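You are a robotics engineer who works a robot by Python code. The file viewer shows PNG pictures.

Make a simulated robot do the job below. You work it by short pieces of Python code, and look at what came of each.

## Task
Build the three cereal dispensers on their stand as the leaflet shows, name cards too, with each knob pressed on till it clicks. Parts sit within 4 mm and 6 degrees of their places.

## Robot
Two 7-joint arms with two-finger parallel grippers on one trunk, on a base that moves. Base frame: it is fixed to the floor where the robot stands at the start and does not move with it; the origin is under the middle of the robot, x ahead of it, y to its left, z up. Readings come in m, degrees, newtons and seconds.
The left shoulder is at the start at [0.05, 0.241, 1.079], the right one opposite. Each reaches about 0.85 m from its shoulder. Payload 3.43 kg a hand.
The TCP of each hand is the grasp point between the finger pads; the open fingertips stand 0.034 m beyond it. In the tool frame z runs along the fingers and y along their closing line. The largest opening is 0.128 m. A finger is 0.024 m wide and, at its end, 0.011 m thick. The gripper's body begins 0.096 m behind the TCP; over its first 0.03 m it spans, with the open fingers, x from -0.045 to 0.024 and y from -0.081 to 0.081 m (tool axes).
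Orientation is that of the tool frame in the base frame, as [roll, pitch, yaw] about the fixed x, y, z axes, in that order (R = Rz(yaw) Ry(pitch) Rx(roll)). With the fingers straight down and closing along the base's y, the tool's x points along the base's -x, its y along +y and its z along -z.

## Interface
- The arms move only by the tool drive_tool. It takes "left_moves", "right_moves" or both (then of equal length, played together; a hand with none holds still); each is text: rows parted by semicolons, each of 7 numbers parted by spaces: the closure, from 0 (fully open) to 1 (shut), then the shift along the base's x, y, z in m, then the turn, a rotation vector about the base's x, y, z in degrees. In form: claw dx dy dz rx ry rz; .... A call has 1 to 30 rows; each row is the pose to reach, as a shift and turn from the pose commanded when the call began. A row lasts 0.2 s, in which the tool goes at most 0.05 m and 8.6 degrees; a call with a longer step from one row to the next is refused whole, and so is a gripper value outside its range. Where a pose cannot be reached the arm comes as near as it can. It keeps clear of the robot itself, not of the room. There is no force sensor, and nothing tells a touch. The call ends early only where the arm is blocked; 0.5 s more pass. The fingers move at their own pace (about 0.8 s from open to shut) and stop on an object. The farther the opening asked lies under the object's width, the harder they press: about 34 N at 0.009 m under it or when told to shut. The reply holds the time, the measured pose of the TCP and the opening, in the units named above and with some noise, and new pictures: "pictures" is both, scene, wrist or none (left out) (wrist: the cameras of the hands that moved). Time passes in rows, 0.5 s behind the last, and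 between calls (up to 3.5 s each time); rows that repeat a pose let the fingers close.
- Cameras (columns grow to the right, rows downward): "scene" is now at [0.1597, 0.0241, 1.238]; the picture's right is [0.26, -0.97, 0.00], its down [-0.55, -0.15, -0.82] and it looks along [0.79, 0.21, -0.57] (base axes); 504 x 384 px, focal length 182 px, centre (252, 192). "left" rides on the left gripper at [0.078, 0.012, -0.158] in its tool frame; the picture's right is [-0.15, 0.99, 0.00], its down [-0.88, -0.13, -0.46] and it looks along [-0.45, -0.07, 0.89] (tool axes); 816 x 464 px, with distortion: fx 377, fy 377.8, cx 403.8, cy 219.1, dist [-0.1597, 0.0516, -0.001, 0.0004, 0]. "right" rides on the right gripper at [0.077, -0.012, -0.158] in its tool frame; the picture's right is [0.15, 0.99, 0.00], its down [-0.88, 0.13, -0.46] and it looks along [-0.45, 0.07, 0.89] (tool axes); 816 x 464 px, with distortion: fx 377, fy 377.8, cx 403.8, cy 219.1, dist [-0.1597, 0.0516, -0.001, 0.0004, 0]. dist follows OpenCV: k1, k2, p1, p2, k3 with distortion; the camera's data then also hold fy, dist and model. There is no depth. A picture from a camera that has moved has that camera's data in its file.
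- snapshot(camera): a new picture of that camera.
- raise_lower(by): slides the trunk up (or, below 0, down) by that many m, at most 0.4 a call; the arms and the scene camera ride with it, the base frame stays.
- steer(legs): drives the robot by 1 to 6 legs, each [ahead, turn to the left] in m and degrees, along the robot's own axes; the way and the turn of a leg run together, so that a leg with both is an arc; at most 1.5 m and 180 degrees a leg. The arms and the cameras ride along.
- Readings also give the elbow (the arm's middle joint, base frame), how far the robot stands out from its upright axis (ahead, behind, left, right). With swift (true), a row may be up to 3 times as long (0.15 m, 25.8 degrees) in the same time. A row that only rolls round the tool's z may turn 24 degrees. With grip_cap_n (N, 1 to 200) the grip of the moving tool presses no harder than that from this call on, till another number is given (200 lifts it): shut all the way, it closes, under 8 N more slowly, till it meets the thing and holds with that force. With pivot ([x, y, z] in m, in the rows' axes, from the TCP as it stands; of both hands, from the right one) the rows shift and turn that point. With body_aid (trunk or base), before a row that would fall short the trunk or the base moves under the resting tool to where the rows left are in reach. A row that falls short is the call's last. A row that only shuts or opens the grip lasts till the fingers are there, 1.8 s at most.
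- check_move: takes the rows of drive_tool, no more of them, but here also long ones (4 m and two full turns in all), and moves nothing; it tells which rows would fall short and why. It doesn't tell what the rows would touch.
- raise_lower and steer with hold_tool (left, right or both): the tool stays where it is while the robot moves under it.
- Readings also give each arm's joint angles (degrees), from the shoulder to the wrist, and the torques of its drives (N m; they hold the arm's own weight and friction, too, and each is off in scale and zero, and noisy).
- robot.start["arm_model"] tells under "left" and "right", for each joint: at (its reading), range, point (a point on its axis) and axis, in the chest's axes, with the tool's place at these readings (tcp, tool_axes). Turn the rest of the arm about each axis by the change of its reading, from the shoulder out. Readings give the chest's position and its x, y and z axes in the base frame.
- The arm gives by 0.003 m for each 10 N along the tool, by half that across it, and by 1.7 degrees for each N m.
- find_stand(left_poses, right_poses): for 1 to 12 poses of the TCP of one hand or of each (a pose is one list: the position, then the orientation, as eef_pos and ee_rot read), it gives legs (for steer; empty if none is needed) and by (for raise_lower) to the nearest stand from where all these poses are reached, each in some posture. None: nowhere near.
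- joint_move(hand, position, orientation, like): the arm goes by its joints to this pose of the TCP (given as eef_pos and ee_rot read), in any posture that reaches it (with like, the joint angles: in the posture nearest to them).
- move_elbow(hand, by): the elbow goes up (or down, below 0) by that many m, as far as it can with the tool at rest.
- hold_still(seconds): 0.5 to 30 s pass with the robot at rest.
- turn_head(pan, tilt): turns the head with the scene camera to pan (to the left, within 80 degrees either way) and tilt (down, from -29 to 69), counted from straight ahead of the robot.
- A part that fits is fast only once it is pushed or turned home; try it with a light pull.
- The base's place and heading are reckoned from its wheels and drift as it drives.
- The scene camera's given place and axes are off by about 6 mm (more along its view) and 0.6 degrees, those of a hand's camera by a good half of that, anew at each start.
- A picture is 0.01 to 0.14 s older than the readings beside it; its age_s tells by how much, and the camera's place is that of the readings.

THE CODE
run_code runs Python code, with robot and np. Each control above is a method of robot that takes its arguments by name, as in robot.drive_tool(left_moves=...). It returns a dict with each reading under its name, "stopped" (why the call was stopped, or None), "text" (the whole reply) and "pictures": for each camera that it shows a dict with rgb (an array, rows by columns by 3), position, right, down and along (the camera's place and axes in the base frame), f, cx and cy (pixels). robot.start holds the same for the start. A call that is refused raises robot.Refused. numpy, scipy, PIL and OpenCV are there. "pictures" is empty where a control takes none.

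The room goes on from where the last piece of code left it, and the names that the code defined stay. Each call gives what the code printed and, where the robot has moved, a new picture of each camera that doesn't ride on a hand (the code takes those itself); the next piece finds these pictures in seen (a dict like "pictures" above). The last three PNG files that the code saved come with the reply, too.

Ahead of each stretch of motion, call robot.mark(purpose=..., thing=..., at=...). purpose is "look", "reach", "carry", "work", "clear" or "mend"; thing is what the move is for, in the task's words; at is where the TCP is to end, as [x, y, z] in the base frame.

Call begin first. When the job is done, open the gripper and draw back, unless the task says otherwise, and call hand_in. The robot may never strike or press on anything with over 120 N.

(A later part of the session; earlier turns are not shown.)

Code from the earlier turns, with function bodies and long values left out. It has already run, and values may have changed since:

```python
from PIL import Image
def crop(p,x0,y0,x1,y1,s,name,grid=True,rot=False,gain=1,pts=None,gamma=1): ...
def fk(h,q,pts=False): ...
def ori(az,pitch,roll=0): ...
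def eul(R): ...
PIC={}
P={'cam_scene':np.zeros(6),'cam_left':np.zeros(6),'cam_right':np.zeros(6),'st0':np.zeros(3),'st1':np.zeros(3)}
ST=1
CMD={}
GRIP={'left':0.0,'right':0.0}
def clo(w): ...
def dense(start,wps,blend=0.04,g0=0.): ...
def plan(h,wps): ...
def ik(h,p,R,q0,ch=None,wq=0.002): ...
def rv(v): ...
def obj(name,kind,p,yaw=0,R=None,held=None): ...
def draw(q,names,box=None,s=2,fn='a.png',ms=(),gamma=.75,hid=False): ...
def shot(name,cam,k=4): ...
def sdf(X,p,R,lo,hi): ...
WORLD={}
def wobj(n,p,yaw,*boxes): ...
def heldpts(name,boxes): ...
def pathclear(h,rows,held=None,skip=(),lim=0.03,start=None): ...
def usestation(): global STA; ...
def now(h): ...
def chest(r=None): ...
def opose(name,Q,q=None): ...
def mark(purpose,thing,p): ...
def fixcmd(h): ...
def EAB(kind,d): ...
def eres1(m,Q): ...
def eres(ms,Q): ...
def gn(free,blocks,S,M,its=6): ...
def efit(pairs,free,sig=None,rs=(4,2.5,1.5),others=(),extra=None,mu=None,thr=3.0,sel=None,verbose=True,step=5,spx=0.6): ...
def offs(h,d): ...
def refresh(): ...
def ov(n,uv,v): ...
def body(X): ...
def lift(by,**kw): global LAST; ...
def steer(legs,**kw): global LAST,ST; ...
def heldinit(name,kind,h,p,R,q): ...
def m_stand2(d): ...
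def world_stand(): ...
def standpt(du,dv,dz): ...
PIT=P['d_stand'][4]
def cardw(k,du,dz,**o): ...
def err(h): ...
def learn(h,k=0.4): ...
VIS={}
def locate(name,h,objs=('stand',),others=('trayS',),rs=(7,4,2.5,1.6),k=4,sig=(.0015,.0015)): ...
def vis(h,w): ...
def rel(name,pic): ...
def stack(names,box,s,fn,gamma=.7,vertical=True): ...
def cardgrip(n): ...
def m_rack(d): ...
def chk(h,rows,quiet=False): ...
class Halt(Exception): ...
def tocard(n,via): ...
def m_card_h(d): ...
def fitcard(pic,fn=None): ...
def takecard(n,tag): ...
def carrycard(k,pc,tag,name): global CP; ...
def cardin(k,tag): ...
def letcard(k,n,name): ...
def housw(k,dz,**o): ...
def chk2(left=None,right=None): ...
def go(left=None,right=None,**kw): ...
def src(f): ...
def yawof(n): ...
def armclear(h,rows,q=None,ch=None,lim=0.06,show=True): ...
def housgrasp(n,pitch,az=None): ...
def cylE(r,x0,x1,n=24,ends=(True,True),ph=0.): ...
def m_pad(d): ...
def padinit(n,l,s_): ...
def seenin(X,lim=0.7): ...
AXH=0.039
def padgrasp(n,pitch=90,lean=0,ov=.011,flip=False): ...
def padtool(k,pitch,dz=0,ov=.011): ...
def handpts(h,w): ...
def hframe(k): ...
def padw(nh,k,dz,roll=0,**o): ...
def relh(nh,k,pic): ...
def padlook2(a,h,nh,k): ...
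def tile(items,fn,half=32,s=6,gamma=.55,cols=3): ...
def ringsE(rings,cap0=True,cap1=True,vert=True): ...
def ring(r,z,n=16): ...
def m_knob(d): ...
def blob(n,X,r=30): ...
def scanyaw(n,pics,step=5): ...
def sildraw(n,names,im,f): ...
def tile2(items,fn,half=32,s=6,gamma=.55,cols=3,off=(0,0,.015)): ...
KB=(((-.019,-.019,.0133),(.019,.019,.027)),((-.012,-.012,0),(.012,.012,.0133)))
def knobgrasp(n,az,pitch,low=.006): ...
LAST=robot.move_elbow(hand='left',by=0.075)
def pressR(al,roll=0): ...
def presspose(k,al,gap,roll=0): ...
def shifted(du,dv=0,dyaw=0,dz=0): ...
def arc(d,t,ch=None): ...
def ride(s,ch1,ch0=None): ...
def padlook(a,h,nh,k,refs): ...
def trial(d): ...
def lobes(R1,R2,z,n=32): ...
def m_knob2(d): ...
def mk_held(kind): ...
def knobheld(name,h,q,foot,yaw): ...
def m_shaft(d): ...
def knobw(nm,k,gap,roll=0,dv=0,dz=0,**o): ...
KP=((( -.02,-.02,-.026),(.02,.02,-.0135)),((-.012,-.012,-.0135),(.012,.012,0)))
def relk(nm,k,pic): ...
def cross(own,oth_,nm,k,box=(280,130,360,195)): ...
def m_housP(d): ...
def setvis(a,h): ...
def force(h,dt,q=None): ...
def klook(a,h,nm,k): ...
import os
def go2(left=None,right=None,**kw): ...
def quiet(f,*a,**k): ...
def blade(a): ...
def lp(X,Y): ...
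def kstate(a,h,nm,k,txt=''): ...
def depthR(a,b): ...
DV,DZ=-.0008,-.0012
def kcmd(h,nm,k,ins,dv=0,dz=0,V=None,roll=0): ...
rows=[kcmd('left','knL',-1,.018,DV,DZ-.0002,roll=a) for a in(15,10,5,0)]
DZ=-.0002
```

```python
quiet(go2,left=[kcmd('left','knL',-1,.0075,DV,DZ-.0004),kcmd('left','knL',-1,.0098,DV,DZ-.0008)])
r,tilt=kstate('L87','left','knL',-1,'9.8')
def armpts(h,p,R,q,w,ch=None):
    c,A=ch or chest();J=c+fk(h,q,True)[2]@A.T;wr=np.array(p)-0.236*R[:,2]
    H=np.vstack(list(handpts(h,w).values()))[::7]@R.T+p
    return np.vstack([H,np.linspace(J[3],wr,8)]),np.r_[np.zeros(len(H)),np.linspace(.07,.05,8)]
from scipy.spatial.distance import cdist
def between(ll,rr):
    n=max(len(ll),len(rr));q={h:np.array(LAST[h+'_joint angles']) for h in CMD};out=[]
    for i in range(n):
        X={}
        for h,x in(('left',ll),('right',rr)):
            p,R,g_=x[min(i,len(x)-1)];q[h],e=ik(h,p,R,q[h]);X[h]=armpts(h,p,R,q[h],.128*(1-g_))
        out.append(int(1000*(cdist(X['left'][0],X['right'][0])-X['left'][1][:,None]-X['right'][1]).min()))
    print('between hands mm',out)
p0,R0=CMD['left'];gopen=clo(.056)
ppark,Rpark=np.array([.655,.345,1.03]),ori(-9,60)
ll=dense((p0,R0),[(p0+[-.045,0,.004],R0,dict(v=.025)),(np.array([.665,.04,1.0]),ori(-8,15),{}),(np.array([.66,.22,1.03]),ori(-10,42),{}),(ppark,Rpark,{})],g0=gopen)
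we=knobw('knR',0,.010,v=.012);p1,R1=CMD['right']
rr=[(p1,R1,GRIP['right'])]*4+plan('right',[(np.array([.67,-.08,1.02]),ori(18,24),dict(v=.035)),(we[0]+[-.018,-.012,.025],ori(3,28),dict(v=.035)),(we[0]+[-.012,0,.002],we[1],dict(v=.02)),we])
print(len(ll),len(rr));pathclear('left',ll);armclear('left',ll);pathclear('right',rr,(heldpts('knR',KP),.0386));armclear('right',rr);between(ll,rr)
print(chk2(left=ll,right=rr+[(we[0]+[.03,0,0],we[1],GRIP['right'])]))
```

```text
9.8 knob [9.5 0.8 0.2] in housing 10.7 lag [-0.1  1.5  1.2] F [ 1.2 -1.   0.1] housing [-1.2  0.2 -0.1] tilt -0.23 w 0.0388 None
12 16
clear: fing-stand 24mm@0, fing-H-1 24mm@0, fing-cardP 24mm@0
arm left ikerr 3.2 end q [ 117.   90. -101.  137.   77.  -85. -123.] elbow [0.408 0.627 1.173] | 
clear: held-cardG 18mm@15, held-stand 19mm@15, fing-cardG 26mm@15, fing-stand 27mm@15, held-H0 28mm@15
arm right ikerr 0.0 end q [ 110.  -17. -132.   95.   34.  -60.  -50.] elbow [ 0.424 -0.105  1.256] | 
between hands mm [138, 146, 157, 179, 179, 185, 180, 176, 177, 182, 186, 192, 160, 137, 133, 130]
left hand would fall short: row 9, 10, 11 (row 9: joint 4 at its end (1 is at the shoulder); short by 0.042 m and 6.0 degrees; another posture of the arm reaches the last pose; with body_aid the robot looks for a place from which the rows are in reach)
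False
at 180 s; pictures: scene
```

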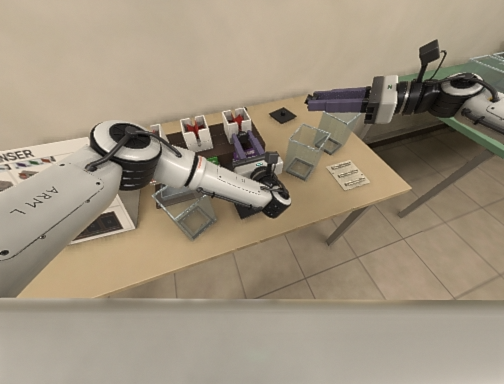

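```python
ppark,Rpark=np.array([.705,.37,1.07]),ori(-9,66)
ll=dense((p0,R0),[(p0+[-.04,0,.004],R0,dict(v=.025)),(np.array([.69,.035,1.005]),ori(-8,18),{}),(np.array([.715,.21,1.06]),ori(-10,50),{}),(ppark,Rpark,{})],g0=gopen)
pathclear('left',ll);armclear('left',ll);between(ll,rr)
assert chk2(left=ll,right=rr+[(we[0]+[.03,0,0],we[1],GRIP['right'])])
mark('clear','knob',ll[1][0])
go(left=[(p0,R0,gopen)])
shot('R88','right');shot('L88','left');depthR('R88','L87')
mark('carry','knob',knobw('knR',0,0)[0])
go(left=ll,right=rr)
p,R=opose('knL',P,PIC['L87']);obj('K-1','knL',p,R=R);wobj('K-1',p+[-.013,0,0],0,((-.013,-.02,-.02),(.013,.02,.02)))
P['x_H-1'][:3]=P['x_Hx'][:3]*[1,1,0]+[0,0,.9575]
oth=('trayS','H0','H1','H-1','knR','K-1')
locate('R89','right',objs=('stand','H0','H1','H-1'),others=oth,rs=(7,4,2.5,1.5))
print(*relk('knR',0,'R89'))
draw('R89',['knR','H0','H-1','H1','W0'],(130,0,700,300),2.1,'a.png');shot('S89','scene')
```

```text
clear: fing-H-1 23mm@0, fing-stand 24mm@0, fing-cardP 24mm@0
arm left ikerr 0.0 end q [ 115.   83.  -94.  118.   86.  -91. -135.] elbow [0.437 0.612 1.191] | 
between hands mm [138, 142, 152, 175, 176, 180, 185, 182, 179, 181, 186, 193, 202, 183, 179, 179]
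left at [ 0.7308 -0.0378  0.9185] err mm [-0.2  1.8  1.7] deg [-0.25  0.06 -0.22] w 0.0565 
   q [77.9, -4.8, -124.0, 78.5, 4.3, -104.7, -53.8] tq [14.49, -1.6, 4.0, 0.73, -0.94, -0.73, -0.15] elbow [0.5563 0.1989 1.0918] chest z 1.1668 stopped: None
R88 wheel -19.7 knob R 11.3 n 29 depth R 31.0
left at [0.7031 0.3723 1.0702] err mm [-1.9  2.3  0.2] deg [-0.11 -0.09 -0.16] w 0.0565 
   q [115.6, 83.9, -94.5, 119.0, 85.6, -89.9, -135.4] tq [8.22, -4.71, 5.84, -0.12, -0.36, 0.12, -0.14] elbow [0.4371 0.6095 1.1944] chest z 1.1711 stopped: None
right at [0.705  0.0937 0.9316] err mm [-0.1 -1.4 -2.2] deg [-0.19  0.07 -0.02] w 0.0386 
   q [98.3, -9.4, -121.8, 94.4, 26.2, -67.5, -63.0] tq [10.97, 1.01, 4.85, -1.16, -0.92, -0.25, 0.23] elbow [ 0.4325 -0.1526  1.204 ] chest z 1.1711 stopped: None
R89/stand n242 0.22 | R89/H0 n192 0.30 | R89/H1 n164 0.23 | R89/H-1 n181 0.25
vis offset mm [ 1.4 -0.5  1.4] [-0.04  0.05 -0.2 ]
[-8.8 -2.2 -0.9] axis left/up deg [-0.22 -0.12]
at 185 s; pictures: scene, a.png
```

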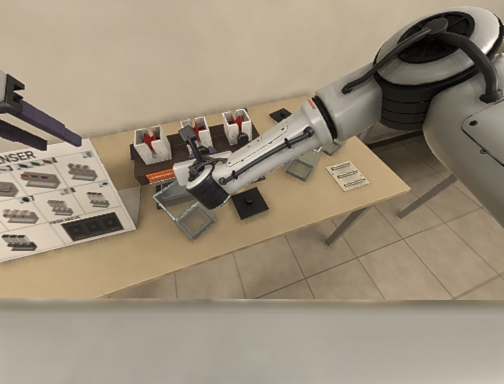

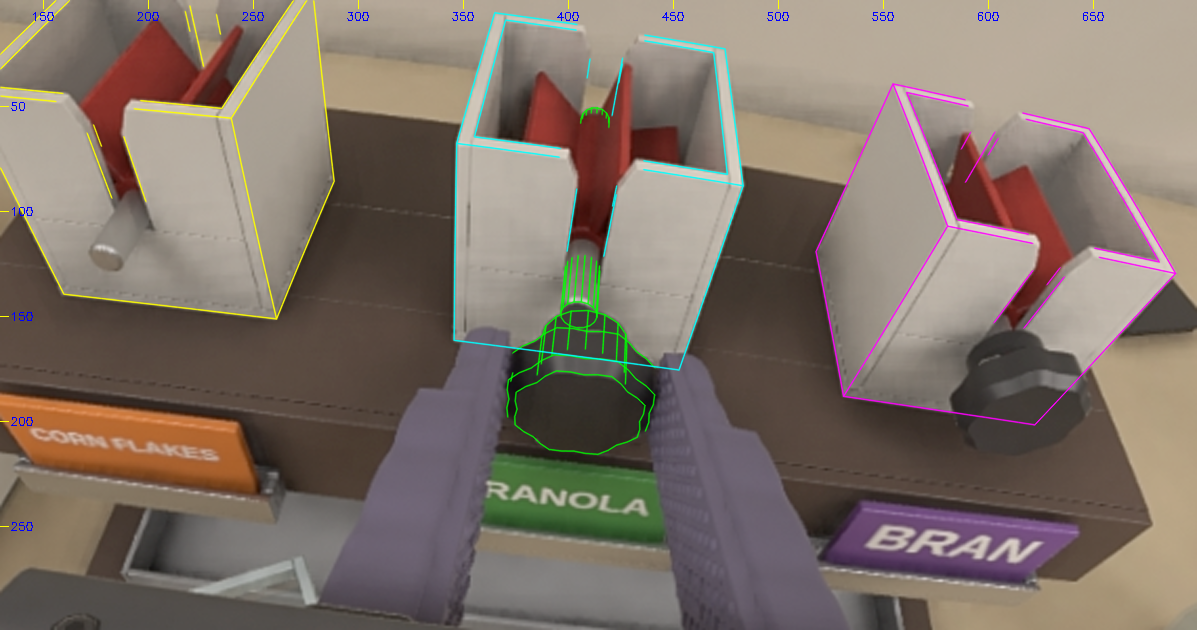

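```python
locate('L89','left',objs=('stand','H0','H1','H-1'),others=oth,rs=(5,3,2,1.5))
p,R=opose('knR',P,PIC['R89']);obj('kW','knR',p,R=R)
x=P['x_K-1'].copy()
ms=efit([('R89','K-1')],['x_K-1','d_knL'],{'x_K-1':np.r_[.002,.001,.001,.05,.05,.05],'d_knL':np.array([.1])},rs=(4,3,2,1.5),step=2,thr=4,verbose=False)
print(len(ms[0]['ii']),np.median(np.abs(eres(ms,P)[0])),np.round(1000*(P['x_K-1'][:3]-standpt(0,-PIT,AXH)),1),'axis',np.round(np.degrees(rv(P['x_K-1'][3:])[:,2]),1))
tile2([('L89',['kW','W0']),('R89',['K-1'])],'b.png',half=40,s=8,cols=2,gamma=.6,off=(0,0,-.005))
```

```text
L89/stand n217 0.21 | L89/H0 n64 0.21 | L89/H1 n125 0.21 | L89/H-1 n9 0.35
vis offset mm [ 1.3 -1.9  0. ] [ 0.03  0.   -0.03]
77 0.11692024349342807 [-46.8   1.3   0.1] axis [57.3  0.1  0.1]
at 185 s; pictures: b.png
```

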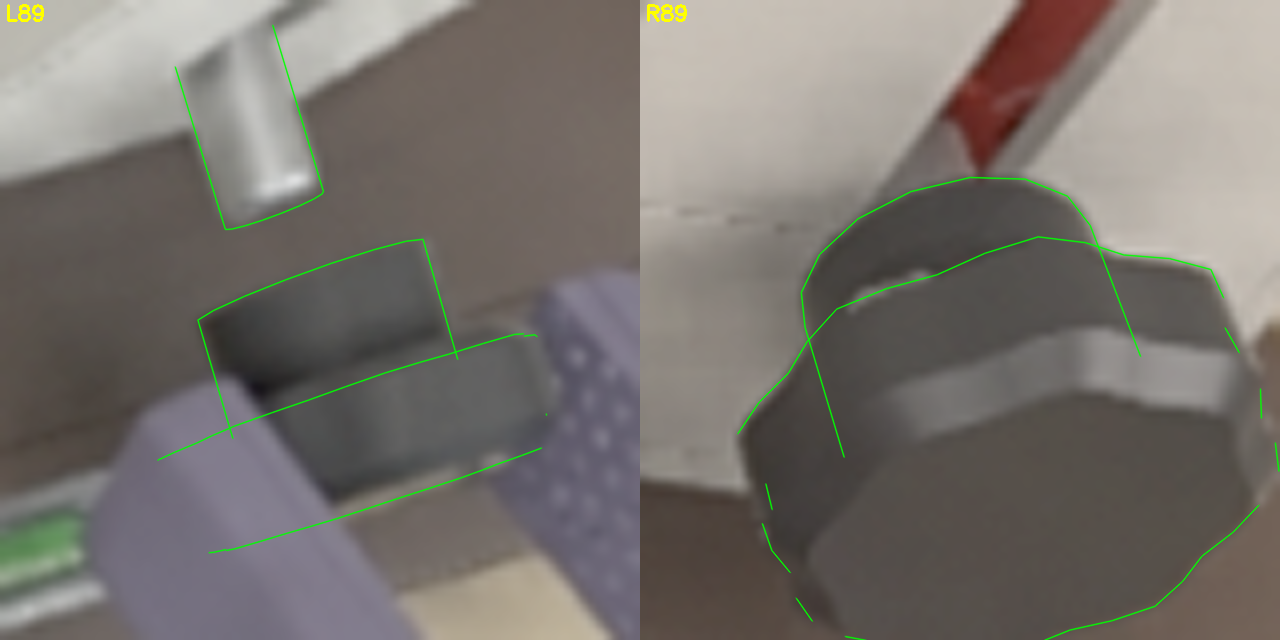

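```python
learn('right',.6)
mark('work','knob',knobw('knR',0,-.0125)[0])
go(right=plan('right',[vis('right',knobw('knR',0,.006,n=1,b=0)),vis('right',knobw('knR',0,.002,n=1))]))
tqk=np.array(LAST['right_joint torques'])
r,tilt=kstate('R90','right','knR',0,'-2')
learn('right',.7)
V0,VR=VIS['right'][0].copy(),VIS['right'][1].copy()
assert abs(r[1])<2.2 and abs(r[2])<2.2
quiet(go2,right=[kcmd('right','knR',0,-.0005),kcmd('right','knR',0,.003),kcmd('right','knR',0,.007)])
r,tilt=kstate('R91','right','knR',0,'7')
stack(['R90','R91'],(330,0,500,230),3.5,'a.png',gamma=.8,vertical=False);os.remove('t.png')
```

```text
right at [0.7125 0.0951 0.932 ] err mm [ 0.8 -0.5 -0.4] deg [ 0.26 -0.23  0.33] w 0.0386 
   q [98.0, -9.2, -121.9, 93.0, 25.6, -65.8, -63.3] tq [10.31, 0.45, 5.18, -1.49, -0.76, -0.27, 0.18] elbow [ 0.4323 -0.1541  1.2045] chest z 1.1712 stopped: None
-2 knob [-1.4 -1.  -0.3] in housing -0.5 lag [ 0.8 -0.5 -0.4] F [0. 0. 0.] housing [-0.9 -0.1  0.3] tilt 0.09 w 0.0386 None
7 knob [7.5 0.3 1.3] in housing 8.4 lag [0.8 0.2 1.1] F [ 1.   0.1 -0. ] housing [-0.9 -0.1  0.4] tilt 0.09 w 0.0386 None
at 187 s; pictures: scene, a.png
```

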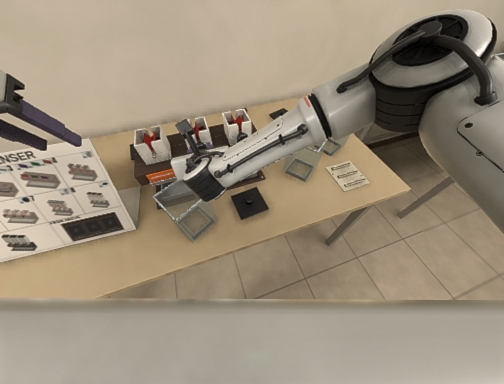

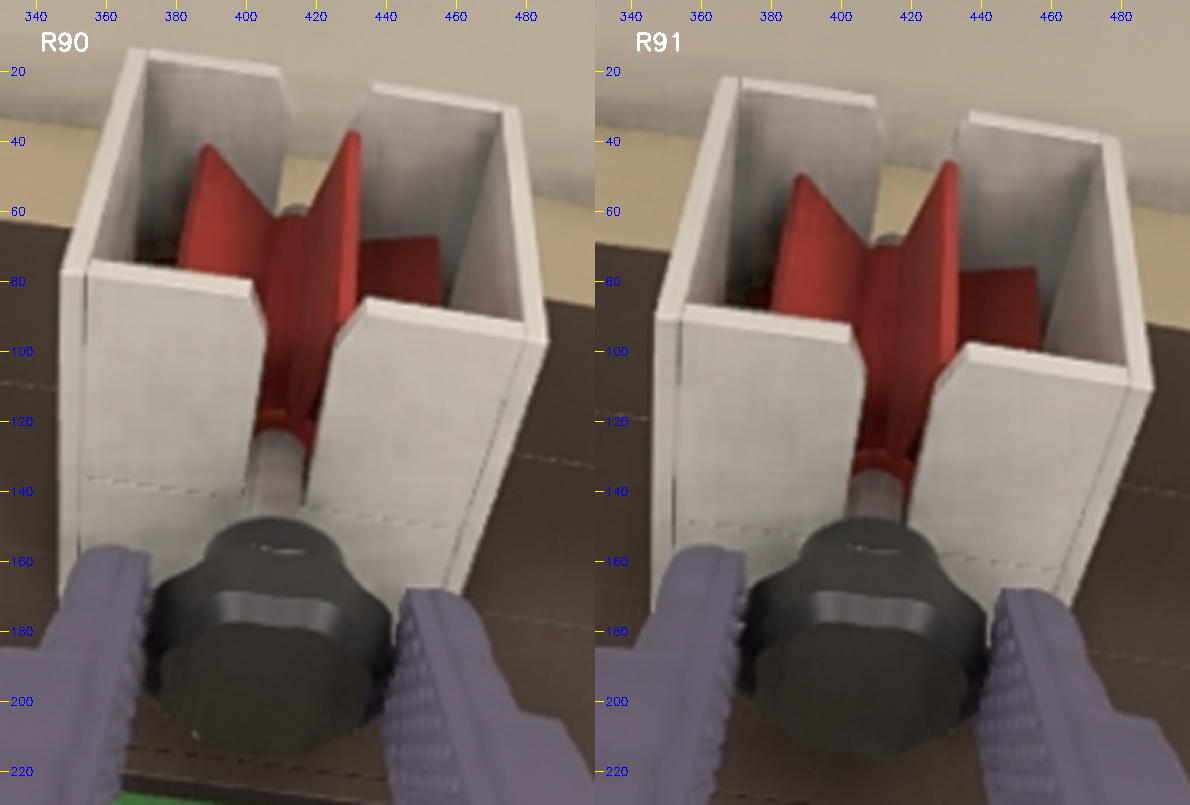

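```python
quiet(go2,right=[kcmd('right','knR',0,.0115,-.0002,-.0008),kcmd('right','knR',0,.0155,-.0002,-.0014),kcmd('right','knR',0,.0185,-.0002,-.0022)])
r,tilt=kstate('R92','right','knR',0,'18.5');shot('L92','left')
stack(['R91','R92'],(330,0,500,230),3.5,'a.png',gamma=.8,vertical=False);os.remove('t.png')
```

```text
18.5 knob [13.2  1.   0.5] in housing 13.8 lag [-6.1  1.5  3.7] F [11.   2.2 -1.5] housing [-0.6  0.1  0.6] tilt 0.49 w 0.0386 None
at 188 s; pictures: scene, a.png
```

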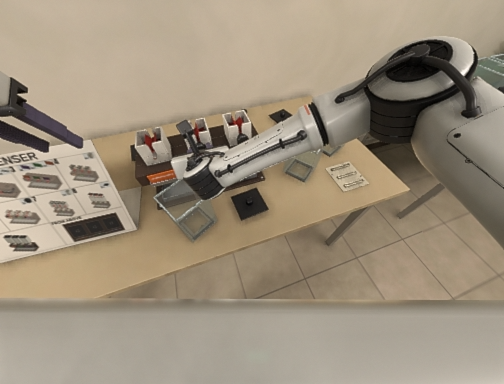

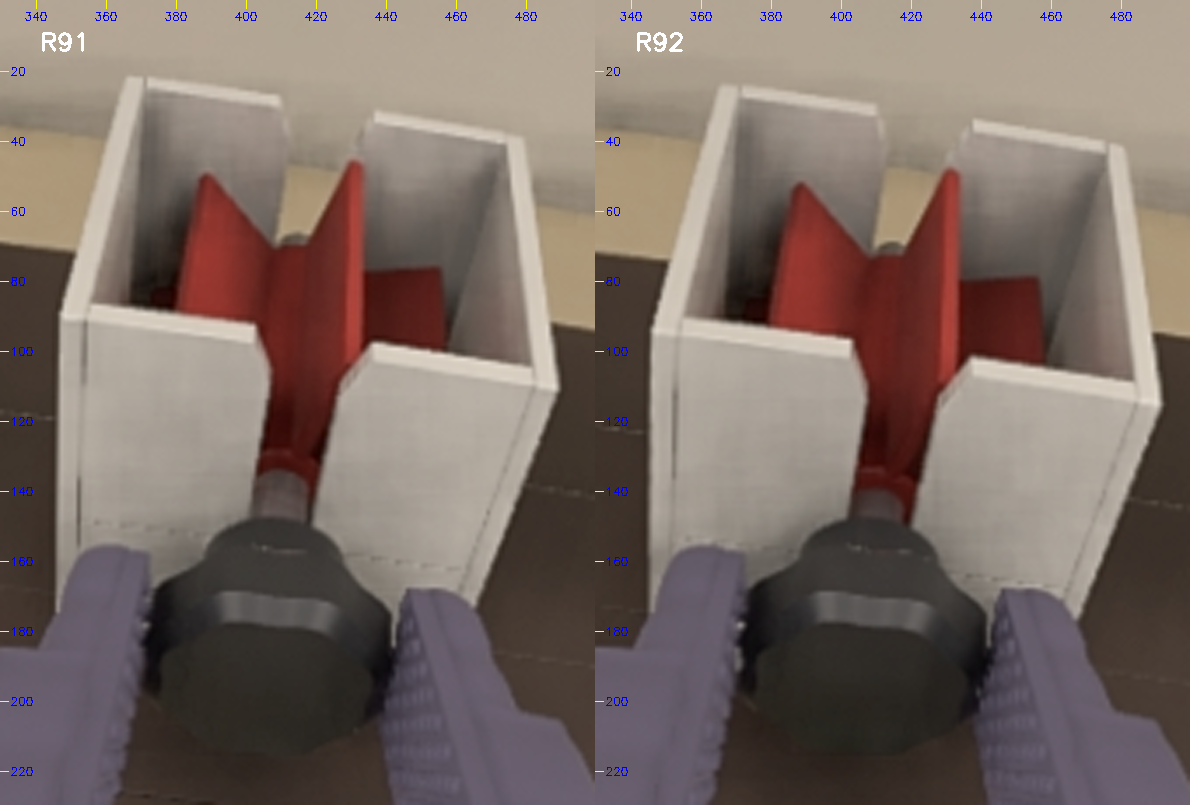

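```python
quiet(go2,right=[kcmd('right','knR',0,.013,-.0003,-.0006),kcmd('right','knR',0,.009,-.0003,-.0002),kcmd('right','knR',0,.006,-.0003,0)])
r,tilt=kstate('R93','right','knR',0,'6');shot('L93','left')
stack(['R92','R93'],(330,0,500,230),3.5,'a.png',gamma=.8,vertical=False);os.remove('t.png')
```

```text
6 knob [ 7.4 -0.   1.9] in housing 9.8 lag [-0.7  0.5  2. ] F [-4.1 -1.   2.4] housing [-2.4  0.1  0.7] tilt -0.29 w 0.0386 None
at 188 s; pictures: scene, a.png
```

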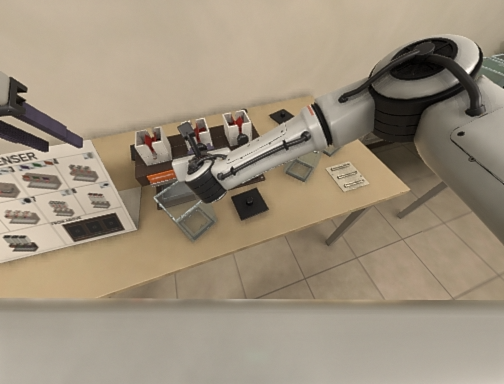

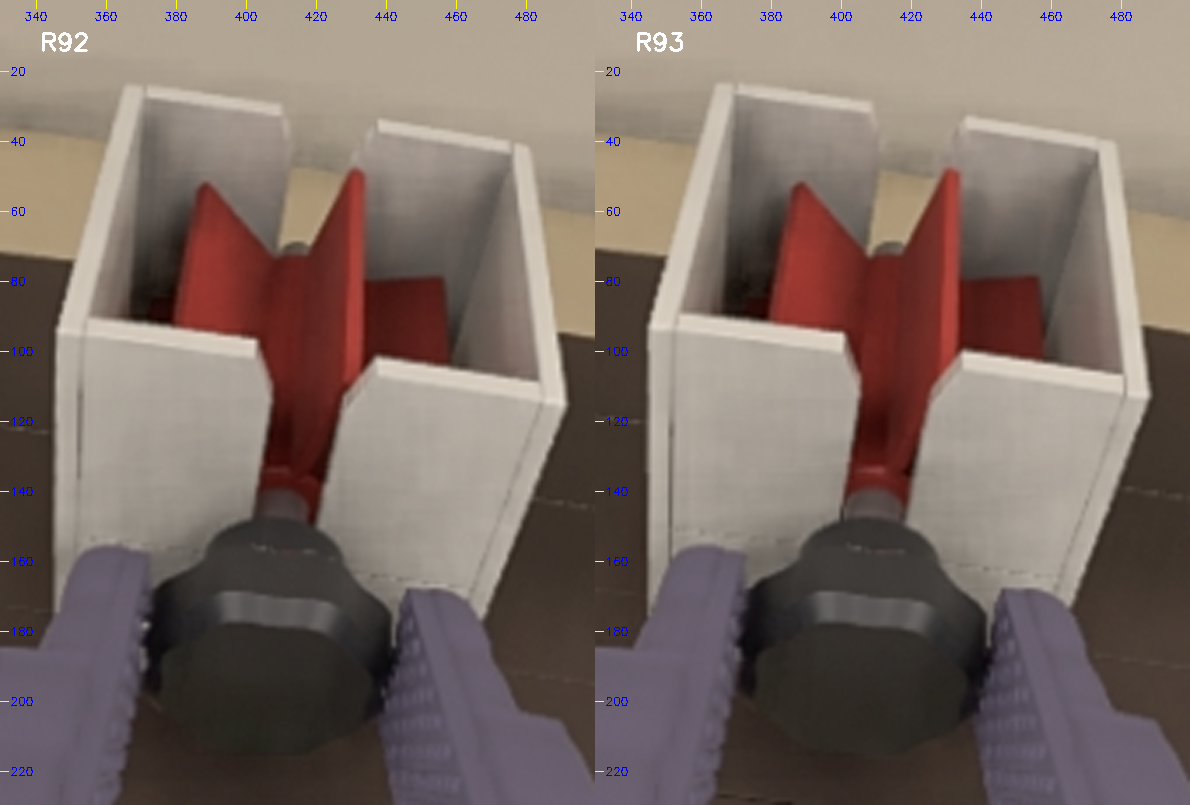

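```python
quiet(go2,right=[kcmd('right','knR',0,.0092,-.0003,-.0008)])
r,tilt=kstate('R94','right','knR',0,'9.2')
print(seenin([0.43,0.1,0.72],.9))
ims=[]
for n in('R53','R49','R54','L43'):
    crop(PIC[n],0,100,816,380,1.3,'t.png',gamma=.7);ims.append(np.array(Image.open('t.png')))
os.remove('t.png');Image.fromarray(np.vstack(ims[:2]+ims[3:])).save('a.png')
```

```text
9.2 knob [8.8 0.3 1.2] in housing 10.8 lag [-0.9 -0.2  3. ] F [-2.  -0.3  2.2] housing [-2.   0.1  0.4] tilt 0.12 w 0.0386 None
[('S0', 222, 286, 0.59), ('L0', 390, 100, 0.58), ('R0', 634, 134, 0.7), ('S1', 192, 212, 0.58), ('S2', 242, 294, 0.49), ('S6', 242, 294, 0.48), ('S8', 242, 294, 0.48), ('L9', 282, 90, 0.61), ('S9', 244, 226, 0.53), ('S10', 244, 226, 0.53), ('L10', 282, 89, 0.61), ('S11', 244, 225, 0.53), ('L11', 282, 89, 0.61), ('L12', 282, 89, 0.61), ('L13', 282, 89, 0.61), ('S13', 244, 225, 0.53), ('S14', 244, 226, 0.53), ('S18', 244, 227, 0.54), ('S19', 255, 349, 0.58), ('S21', 255, 348, 0.59), ('S27', 255, 349, 0.58), ('S31', 255, 349, 0.58), ('S32', 255, 349, 0.58), ('S33', 255, 349, 0.58), ('S38', 255, 349, 0.58), ('S43', 255, 349, 0.57), ('S48', 255, 349, 0.58), ('S49', 255, 349, 0.57), ('S50', 255, 349, 0.57), ('S51', 255, 349, 0.58), ('R53', 404, 273, 0.68), ('R54', 415, 282, 0.67), ('S56', 255, 349, 0.58), ('S59', 255, 349, 0.58), ('S60', 233, 268, 0.59), ('S89', 233, 268, 0.59)]
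at 189 s; pictures: scene, a.png
```

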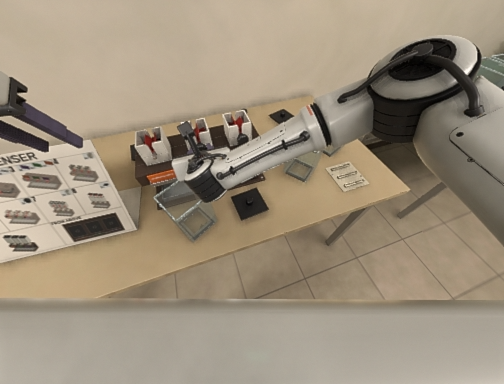

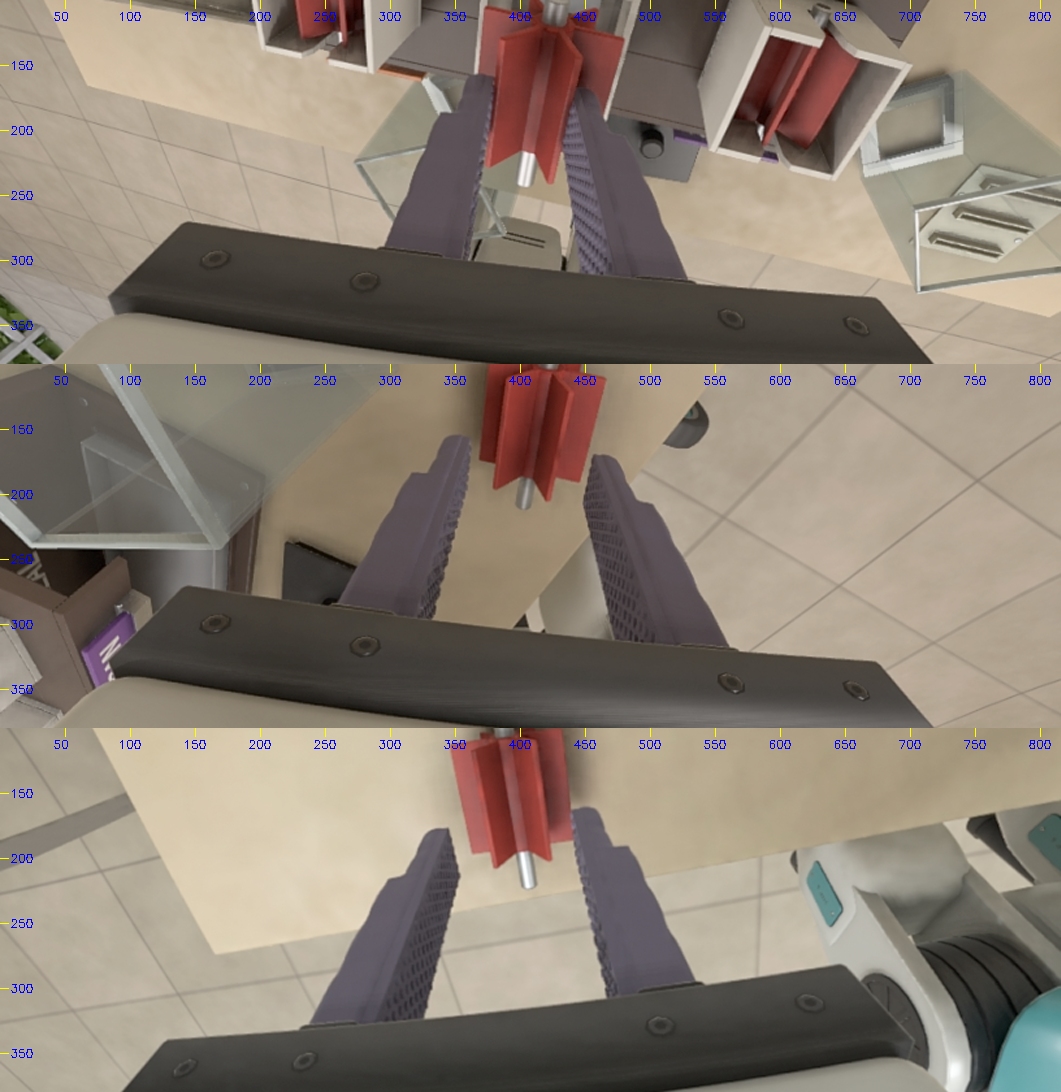

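```python
p,R=opose('knR',P,PIC['R94']);obj('K0','knR',p,R=R);wobj('K0',p+[-.013,0,0],0,((-.013,-.02,-.02),(.013,.02,.02)))
ms=efit([('R60','knobA'),('R62','knobA'),('L19','knobA'),('R4','knobA')],['x_knobA'],{'x_knobA':np.r_[.01,.01,.0003,1e-5,1e-5,1e-4]},rs=(6,4,3,2),step=2,thr=5)
scanyaw('knobA',['R62','R4'],9);print(P['x_knobA'],yawof('knobA'))
tile2([('R62','knobA'),('R4','knobA'),('L19','knobA')],'a.png',half=25,s=8)
def elbowpos(h,p,R,ch,sw):
    "sw: 0 = outward level, +90 = up"
    c,A=ch;S=c+A@np.array([.05,.241 if h=='left' else -.241,0]);W=p-.236*R[:,2];d=np.linalg.norm(W-S);e=(W-S)/d
    out=np.cross([0,0,1],e)*(1 if h=='left' else -1);out/=np.linalg.norm(out);up=np.cross(e,out);up*=np.sign(up[2])
    return S,(S+W)/2+np.sqrt(max(0,.308**2-d*d/4))*(out*np.cos(np.radians(sw))+up*np.sin(np.radians(sw))),W,d
def fclear(h,p,R,ch,sw):
    S,E,W,d=elbowpos(h,p,R,ch,sw);X=np.linspace(E,W,14);rad=np.linspace(.07,.048,14)
    return min(((sdf(X,po,Ro,lo,hi)-rad).min(),n) for n,(po,Ro,bs) in WORLD.items() for lo,hi in bs),d
for d,t in((.175,44),(.175,52),(.18,60),(.165,52)):
    for dz in(0,-.05):
        ch=arc(d,t);ch=(ch[0]+[0,0,dz],ch[1]);s='%s %s dz%.2f base %s hd %.0f: '%(d,t,dz,np.round(ch[0][:2],3),eul(ch[1])[2])
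        for az in(180,200):
            for al in(30,40):
                pg,Rg=knobgrasp('knobA',az,90+al);(cl,n),dd=fclear('right',pg,Rg,ch,10);s+='[%d/%d d%.3f %s %d] '%(az,al,dd,n,cl*1000)
        print(s)
```

```text
R60/knobA n41 0.39 | R62/knobA n42 0.58 | L19/knobA n40 0.46 | R4/knobA n38 0.31
x_knobA [ 1.1864 -0.173   0.722 ] rpy [0. 0. 0.] sd [0.3 0.2 0.2 0.  0.  0.1]
[(np.float64(0.4), np.float64(7.7)), (np.float64(0.4), np.float64(12.2)), (np.float64(0.42), np.float64(14.1)), (np.float64(0.44), np.float64(21.7)), (np.float64(0.5), np.float64(35.4))]
[ 1.1862 -0.173   0.7227  0.      0.      0.134 ] 7.679856530155305
0.175 44 dz0.00 base [0.33  0.138] hd 25: [180/30 d0.626 H-1 37] [180/40 d0.600 H-1 57] [200/30 d0.643 H-1 56] [200/40 d0.622 H-1 50] 
0.175 44 dz-0.05 base [0.33  0.138] hd 25: [180/30 d0.611 H-1 45] [180/40 d0.582 H-1 66] [200/30 d0.628 H-1 39] [200/40 d0.605 hop2 74] 
0.175 52 dz0.00 base [0.327 0.15 ] hd 33: [180/30 d0.611 H-1 49] [180/40 d0.586 H-1 60] [200/30 d0.631 H-1 48] [200/40 d0.612 H-1 62] 
0.175 52 dz-0.05 base [0.327 0.15 ] hd 33: [180/30 d0.596 H-1 58] [180/40 d0.568 H-1 67] [200/30 d0.616 H-1 30] [200/40 d0.595 hop2 77] 
0.18 60 dz0.00 base [0.328 0.162] hd 41: [180/30 d0.600 H-1 55] [180/40 d0.576 H-1 58] [200/30 d0.622 H-1 40] [200/40 d0.606 H-1 64] 
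0.18 60 dz-0.05 base [0.328 0.162] hd 41: [180/30 d0.585 H-1 58] [180/40 d0.558 H-1 62] [200/30 d0.608 H-1 52] [200/40 d0.589 H-1 76] 
0.165 52 dz0.00 base [0.317 0.148] hd 33: [180/30 d0.620 H-1 31] [180/40 d0.595 H-1 54] [200/30 d0.639 H-1 48] [200/40 d0.620 H-1 41] 
0.165 52 dz-0.05 base [0.317 0.148] hd 33: [180/30 d0.605 H-1 48] [180/40 d0.577 H-1 62] [200/30 d0.624 H-1 30] [200/40 d0.603 H-1 71]
at 189 s; pictures: a.png
```

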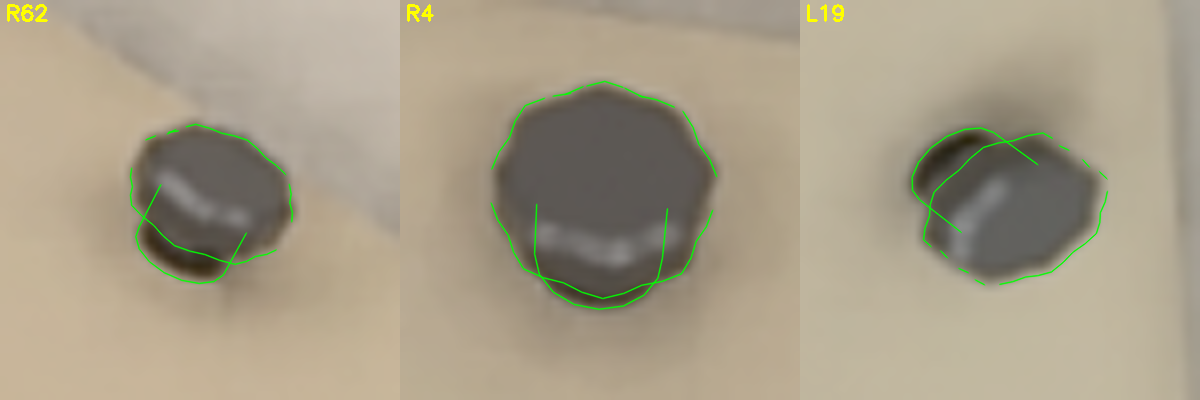

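```python
wobj('knobA',P['x_knobA'][:3],yawof('knobA')+22.5,*KB)
p1,R1=CMD['right'];pr,Rr=np.array([.53,-.30,1.05]),ori(-118,88)
rr=dense((p1,R1),[(p1-.04*R1[:,2],R1,dict(v=.025)),(np.array([.63,-.02,1.03]),ori(-35,52),{}),(np.array([.57,-.18,1.05]),ori(-80,76),{}),(pr,Rr,{})],g0=gopen)
print(len(rr));pathclear('right',rr);qc=armclear('right',rr);print(chk2(right=rr))
for f in np.linspace(0.1,1,7):
    ch=arc(.175*f,54*f)
    for h,s,qq in(('left',CMD['left'],None),('right',(pr,Rr),qc)):
        s2=ride(s,ch);r=[(*s2,GRIP[h])];quiet(lambda:0);pathclear(h,r,start=s2,lim=.05)
s=ride((pr,Rr),ch);print(s[0])
pgA,RgA=knobgrasp('knobA',172,132);preA=pgA-.03*RgA[:,2]+[0,0,.035]
r2=dense(s,[(np.array([1.06,-.04,1.02]),ori(-135,108),{}),(np.array([1.15,-.16,.90]),ori(-183,128),{}),(preA,RgA,dict(v=.028)),(pgA,RgA,{})],g0=gopen)
print(len(r2));pathclear('right',r2,start=s,lim=.05);qa=armclear('right',r2,qc,ch)
```

```text
19
clear: fing-K0 8mm@0, fing-H0 28mm@0, fing-stand 29mm@0, fing-cardG 29mm@0
arm right ikerr 0.0 end q [ 103.   49.  -88.   90.   97. -103.  -39.] elbow [ 0.257 -0.392  1.225] | 
True
clear: 
clear: 
clear: 
clear: 
clear: 
clear: 
clear: 
clear: 
clear: 
clear: 
clear: 
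clear: 
clear: 
clear: 
[0.8919 0.1999 1.05  ]
21
clear: fing-knobA 1mm@20, fing-table 7mm@20, cam-stand 39mm@19
arm right ikerr 0.0 end q [  63.   66. -105.   47.   70.  -18.   54.] elbow [ 0.764 -0.173  1.107] | H-1 51mm@20, stand 60mm@20
at 189 s; pictures: scene
```

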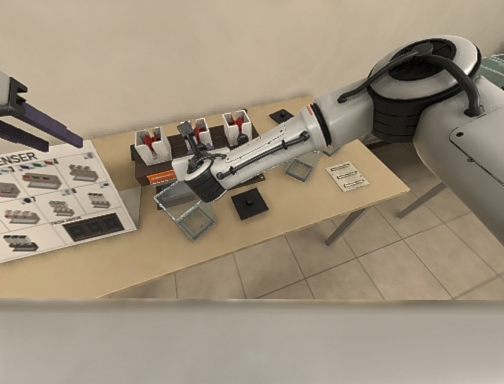

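```python
mark('clear','knob',rr[1][0])
go(right=[(p1,R1,gopen)])
shot('R95','right')
mark('reach','knob',pgA)
go(right=rr)
shot('S95','scene')
steer([[0.175,54]])
def station(tag,prs,k=4):
    for a,h in(('S','scene'),('L','left'),('R','right')):
        if any(x[0]==a+tag for x in prs): shot(a+tag,h,k);P['e_'+a+tag]=np.zeros(6)
    es=sorted(set('e_'+a for a,b in prs))
    ms=efit(prs,['st%d'%ST]+es,{e:np.r_[[.0012]*3,[.002]*3] for e in es},rs=(7,4,2.5,1.5),others=oth,step=5)
    print([(e,np.round(1000*P[e],1)) for e in es]);usestation();print(chest()[0],eul(chest()[1]))
oth=('trayS','H0','H1','H-1','K0','K-1','hop1')
station('96',[('S96',o) for o in('stand','H0','H1','H-1','hop1','hop2','lid1')]+[('R96',o) for o in('stand','H0','H1','H-1')])
draw('S96',['stand','H0','H1','H-1','hop1','hop2'],(200,80,504,320),4,'a.png');draw('R96',['stand','H0','H1','H-1'],None,1.5,'b.png')
```

```text
right at [0.7224 0.0959 0.935 ] err mm [-0.8 -0.2  3.3] deg [ 0.1   0.   -0.32] w 0.0564 
   q [94.5, -8.7, -119.1, 89.9, 24.5, -66.1, -67.6] tq [10.53, 0.47, 4.83, -0.9, -0.93, -0.28, 0.21] elbow [ 0.4347 -0.1592  1.1922] chest z 1.1765 stopped: None
right at [ 0.5318 -0.2981  1.0527] err mm [1.8 1.9 2.7] deg [0.13 0.04 0.  ] w 0.0564 
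   q [105.7, 48.0, -91.8, 89.6, 99.3, -101.5, -39.1] tq [10.42, -1.12, 5.21, -1.06, 0.01, -0.03, 0.14] elbow [ 0.2548 -0.3934  1.2342] chest z 1.174 stopped: None
base [0.3046 0.1429 1.1745] [ 0.      0.     29.5952] stopped in leg 1: the robot was blocked (the scanner: something stands in the base's way); the commanded pose is now the measured one [0.563, 0.28, 0.609, 0.521] 201.4
S96/stand n121 0.19 | S96/H0 n43 0.41 | S96/H1 n46 0.40 | S96/H-1 n40 0.21 | S96/hop1 n62 0.30 | S96/lid1 n15 0.29 | R96/stand n68 0.21 | R96/H0 n134 0.29 | R96/H1 n98 0.19 | R96/H-1 n25 0.53
st5 [ 0.0021  0.0012 -0.001 ] sd [0.9 0.9 1.5]
[('e_R96', array([ 0.4, -0.1,  0.9, -4.9,  0.9, -2. ])), ('e_S96', array([ 0.3,  0.6,  1.7,  1.7, -0.9,  3. ]))]
[0.3084 0.1401 1.1745] [ 0.      0.     29.1652]
at 201 s; pictures: scene, a.png, b.png
```

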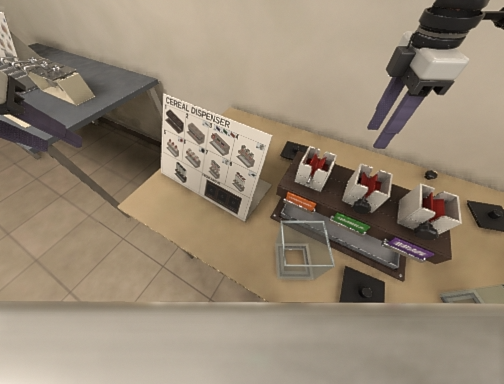

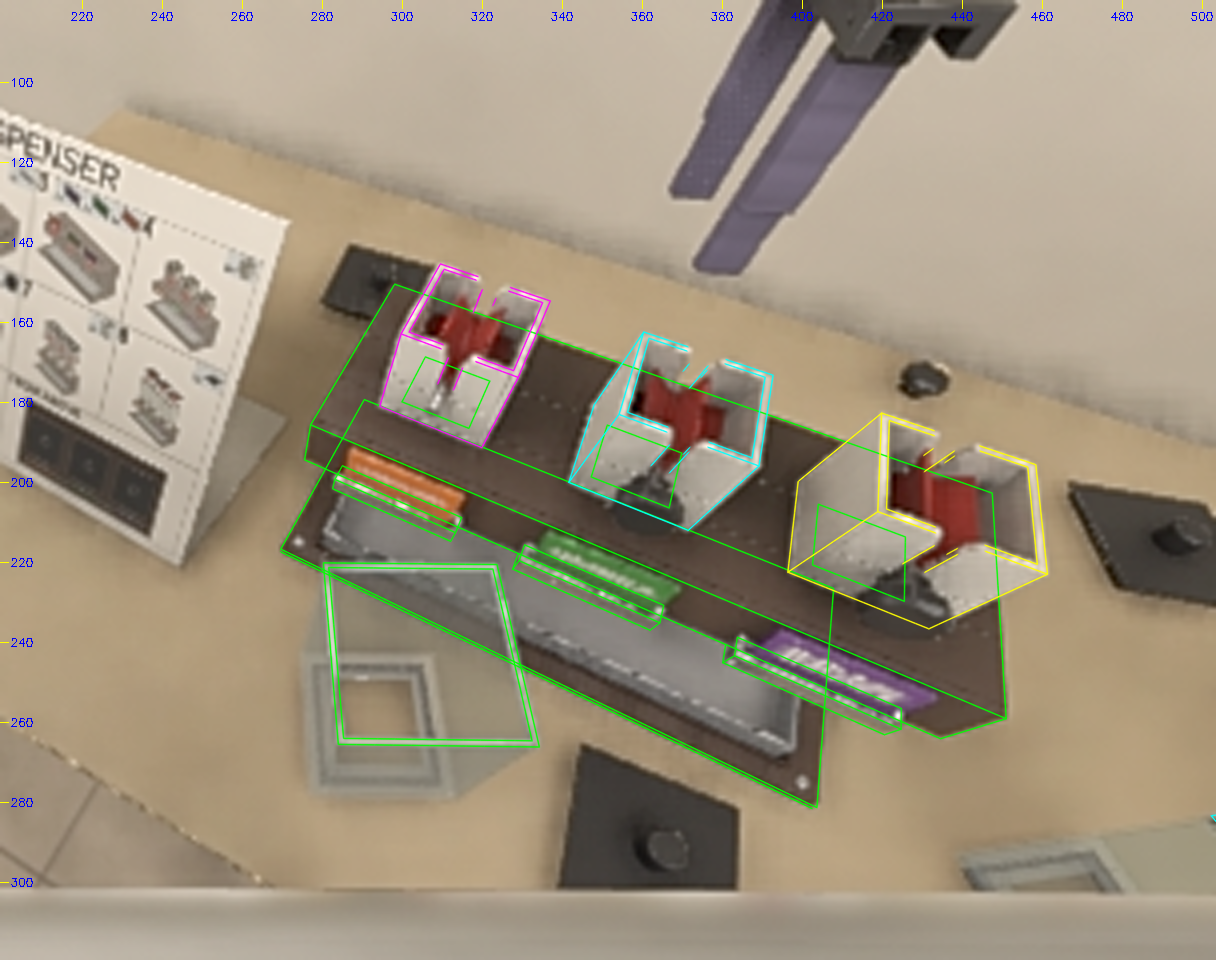

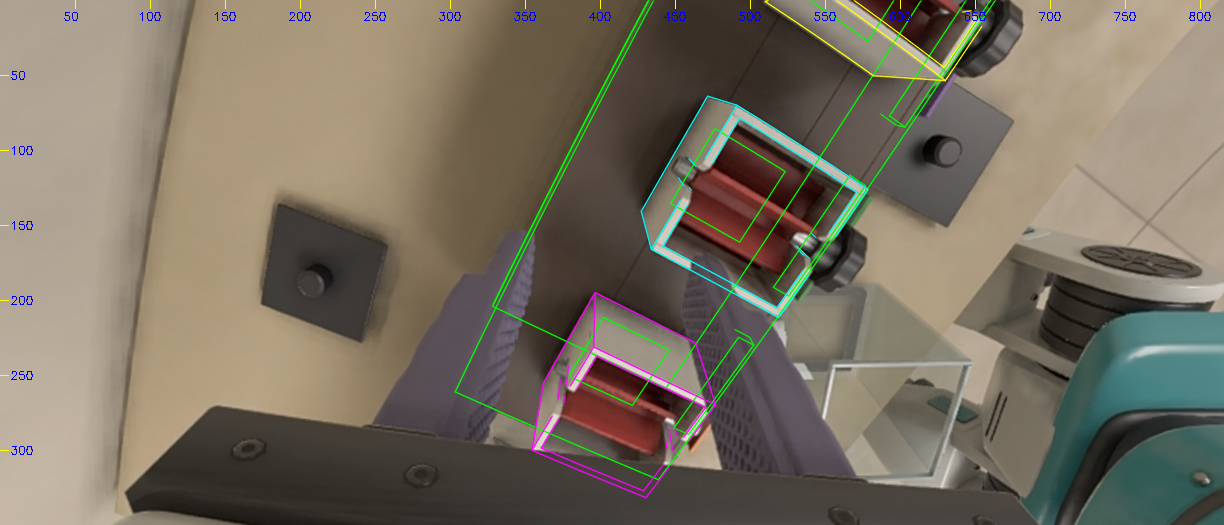

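```python
for h in CMD: print(h,CMD[h][0],now(h)[0]);fixcmd(h)
print(LAST['trunk travel left (down, up)'])
for dz in(0,-.04,-.07):
    ch=chest();ch=(ch[0]+[0,0,dz],ch[1]);s='dz%.2f '%dz
    for az in(172,180):
        for al in(42,48,54):
            pg,Rg=knobgrasp('knobA',az,90+al);(cl,n),dd=fclear('right',pg,Rg,ch,10);s+='[%d/%d d%.3f %s %d] '%(az,al,dd,n,cl*1000)
    print(s)
s=CMD['right']
for az,al in((176,46),(176,50),(176,54)):
    pgA,RgA=knobgrasp('knobA',az,90+al);preA=pgA-.03*RgA[:,2]+[0,0,.035]
    r2=dense(s,[(np.array([1.05,-.04,1.02]),ori(-135,112),{}),(np.array([1.14,-.16,.90]),ori(az-355,90+al-4),{}),(preA,RgA,dict(v=.028)),(pgA,RgA,{})],g0=gopen)
    print(az,al,len(r2));pathclear('right',r2,start=s,lim=.05);qa=armclear('right',r2);print(chk2(right=r2))
```

```text
left [0.4903 0.7071 1.0702] [0.4888 0.7068 1.0702]
right [0.876  0.1326 1.0492] [0.8757 0.1352 1.0519]
[-0.346, 0.055]
dz0.00 [172/42 d0.600 H-1 35] [172/48 d0.590 stand 31] [172/54 d0.584 stand 9] [180/42 d0.603 H-1 46] [180/48 d0.594 stand 43] [180/54 d0.588 stand 27] 
dz-0.04 [172/42 d0.586 H-1 42] [172/48 d0.574 stand 30] [172/54 d0.566 stand 10] [180/42 d0.589 H-1 56] [180/48 d0.577 stand 44] [180/54 d0.570 stand 29] 
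dz-0.07 [172/42 d0.576 H-1 46] [172/48 d0.563 stand 29] [172/54 d0.554 stand 10] [180/42 d0.579 stand 58] [180/48 d0.567 stand 44] [180/54 d0.558 stand 30] 
176 46 20
clear: fing-knobA 2mm@19, fing-table 7mm@19, cam-stand 38mm@18
arm right ikerr 0.0 end q [ 61.  54. -97.  35.  76. -15.  37.] elbow [ 0.737 -0.17   1.076] | H-1 39mm@19, stand 43mm@19
True
176 50 20
clear: fing-knobA 2mm@19, fing-table 7mm@19, cam-stand 32mm@17, body-stand 34mm@19, cam-table 47mm@19
arm right ikerr 0.0 end q [  61.   55. -101.   39.   50.  -11.   66.] elbow [ 0.733 -0.178  1.077] | stand 32mm@19, H-1 38mm@19
True
176 54 21
clear: fing-knobA 2mm@20, fing-table 7mm@20, body-stand 13mm@20, cam-stand 30mm@18, cam-table 33mm@20
arm right ikerr 0.0 end q [ 54.  56. -90.  41.  22. -12.  88.] elbow [ 0.724 -0.186  1.064] | stand 19mm@20, H-1 36mm@20
True
at 201 s; pictures: scene
```

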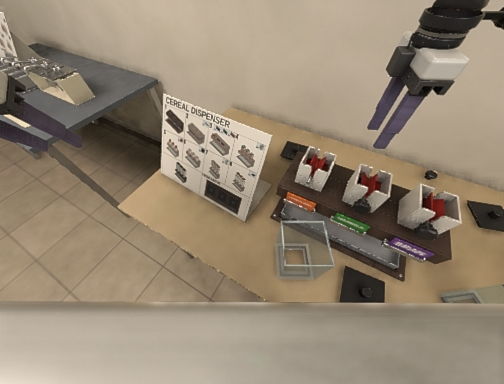

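```python
az,al=176,46
pgA,RgA=knobgrasp('knobA',az,90+al);preA=pgA-.02*RgA[:,2]+[0,0,.04]
r2=plan('right',[(np.array([1.05,-.04,1.02]),ori(-135,112),{}),(np.array([1.145,-.16,.90]),ori(az-355,90+al-4),{}),(preA,RgA,dict(v=.028))])
go(right=r2)
q=shot('R97','right');P['e_R97']=np.zeros(6);shot('S97','scene')
crop(q,0,0,816,464,1.5,'a.png',gamma=.8);tile2([('R97','knobA')],'b.png',half=50,s=8,cols=1)
armclear('right',plan('right',[(pgA,RgA,dict(v=.02))]))
```

```text
right at [ 1.1521 -0.1718  0.8159] err mm [ 0.6 -1.3  1.1] deg [-0.12 -0.05  0.17] w 0.0564 
   q [72.2, 65.5, -103.8, 55.1, 60.2, -22.5, 54.0] tq [8.84, 2.79, 4.48, -1.26, -0.19, 0.37, 0.16] elbow [ 0.7235 -0.2184  1.1199] chest z 1.1706 stopped: None
arm right ikerr 0.0 end q [  63.   54. -102.   36.   78.  -15.   38.] elbow [ 0.738 -0.17   1.078] | H-1 40mm@2, stand 43mm@2
at 206 s; pictures: scene, a.png, b.png
```

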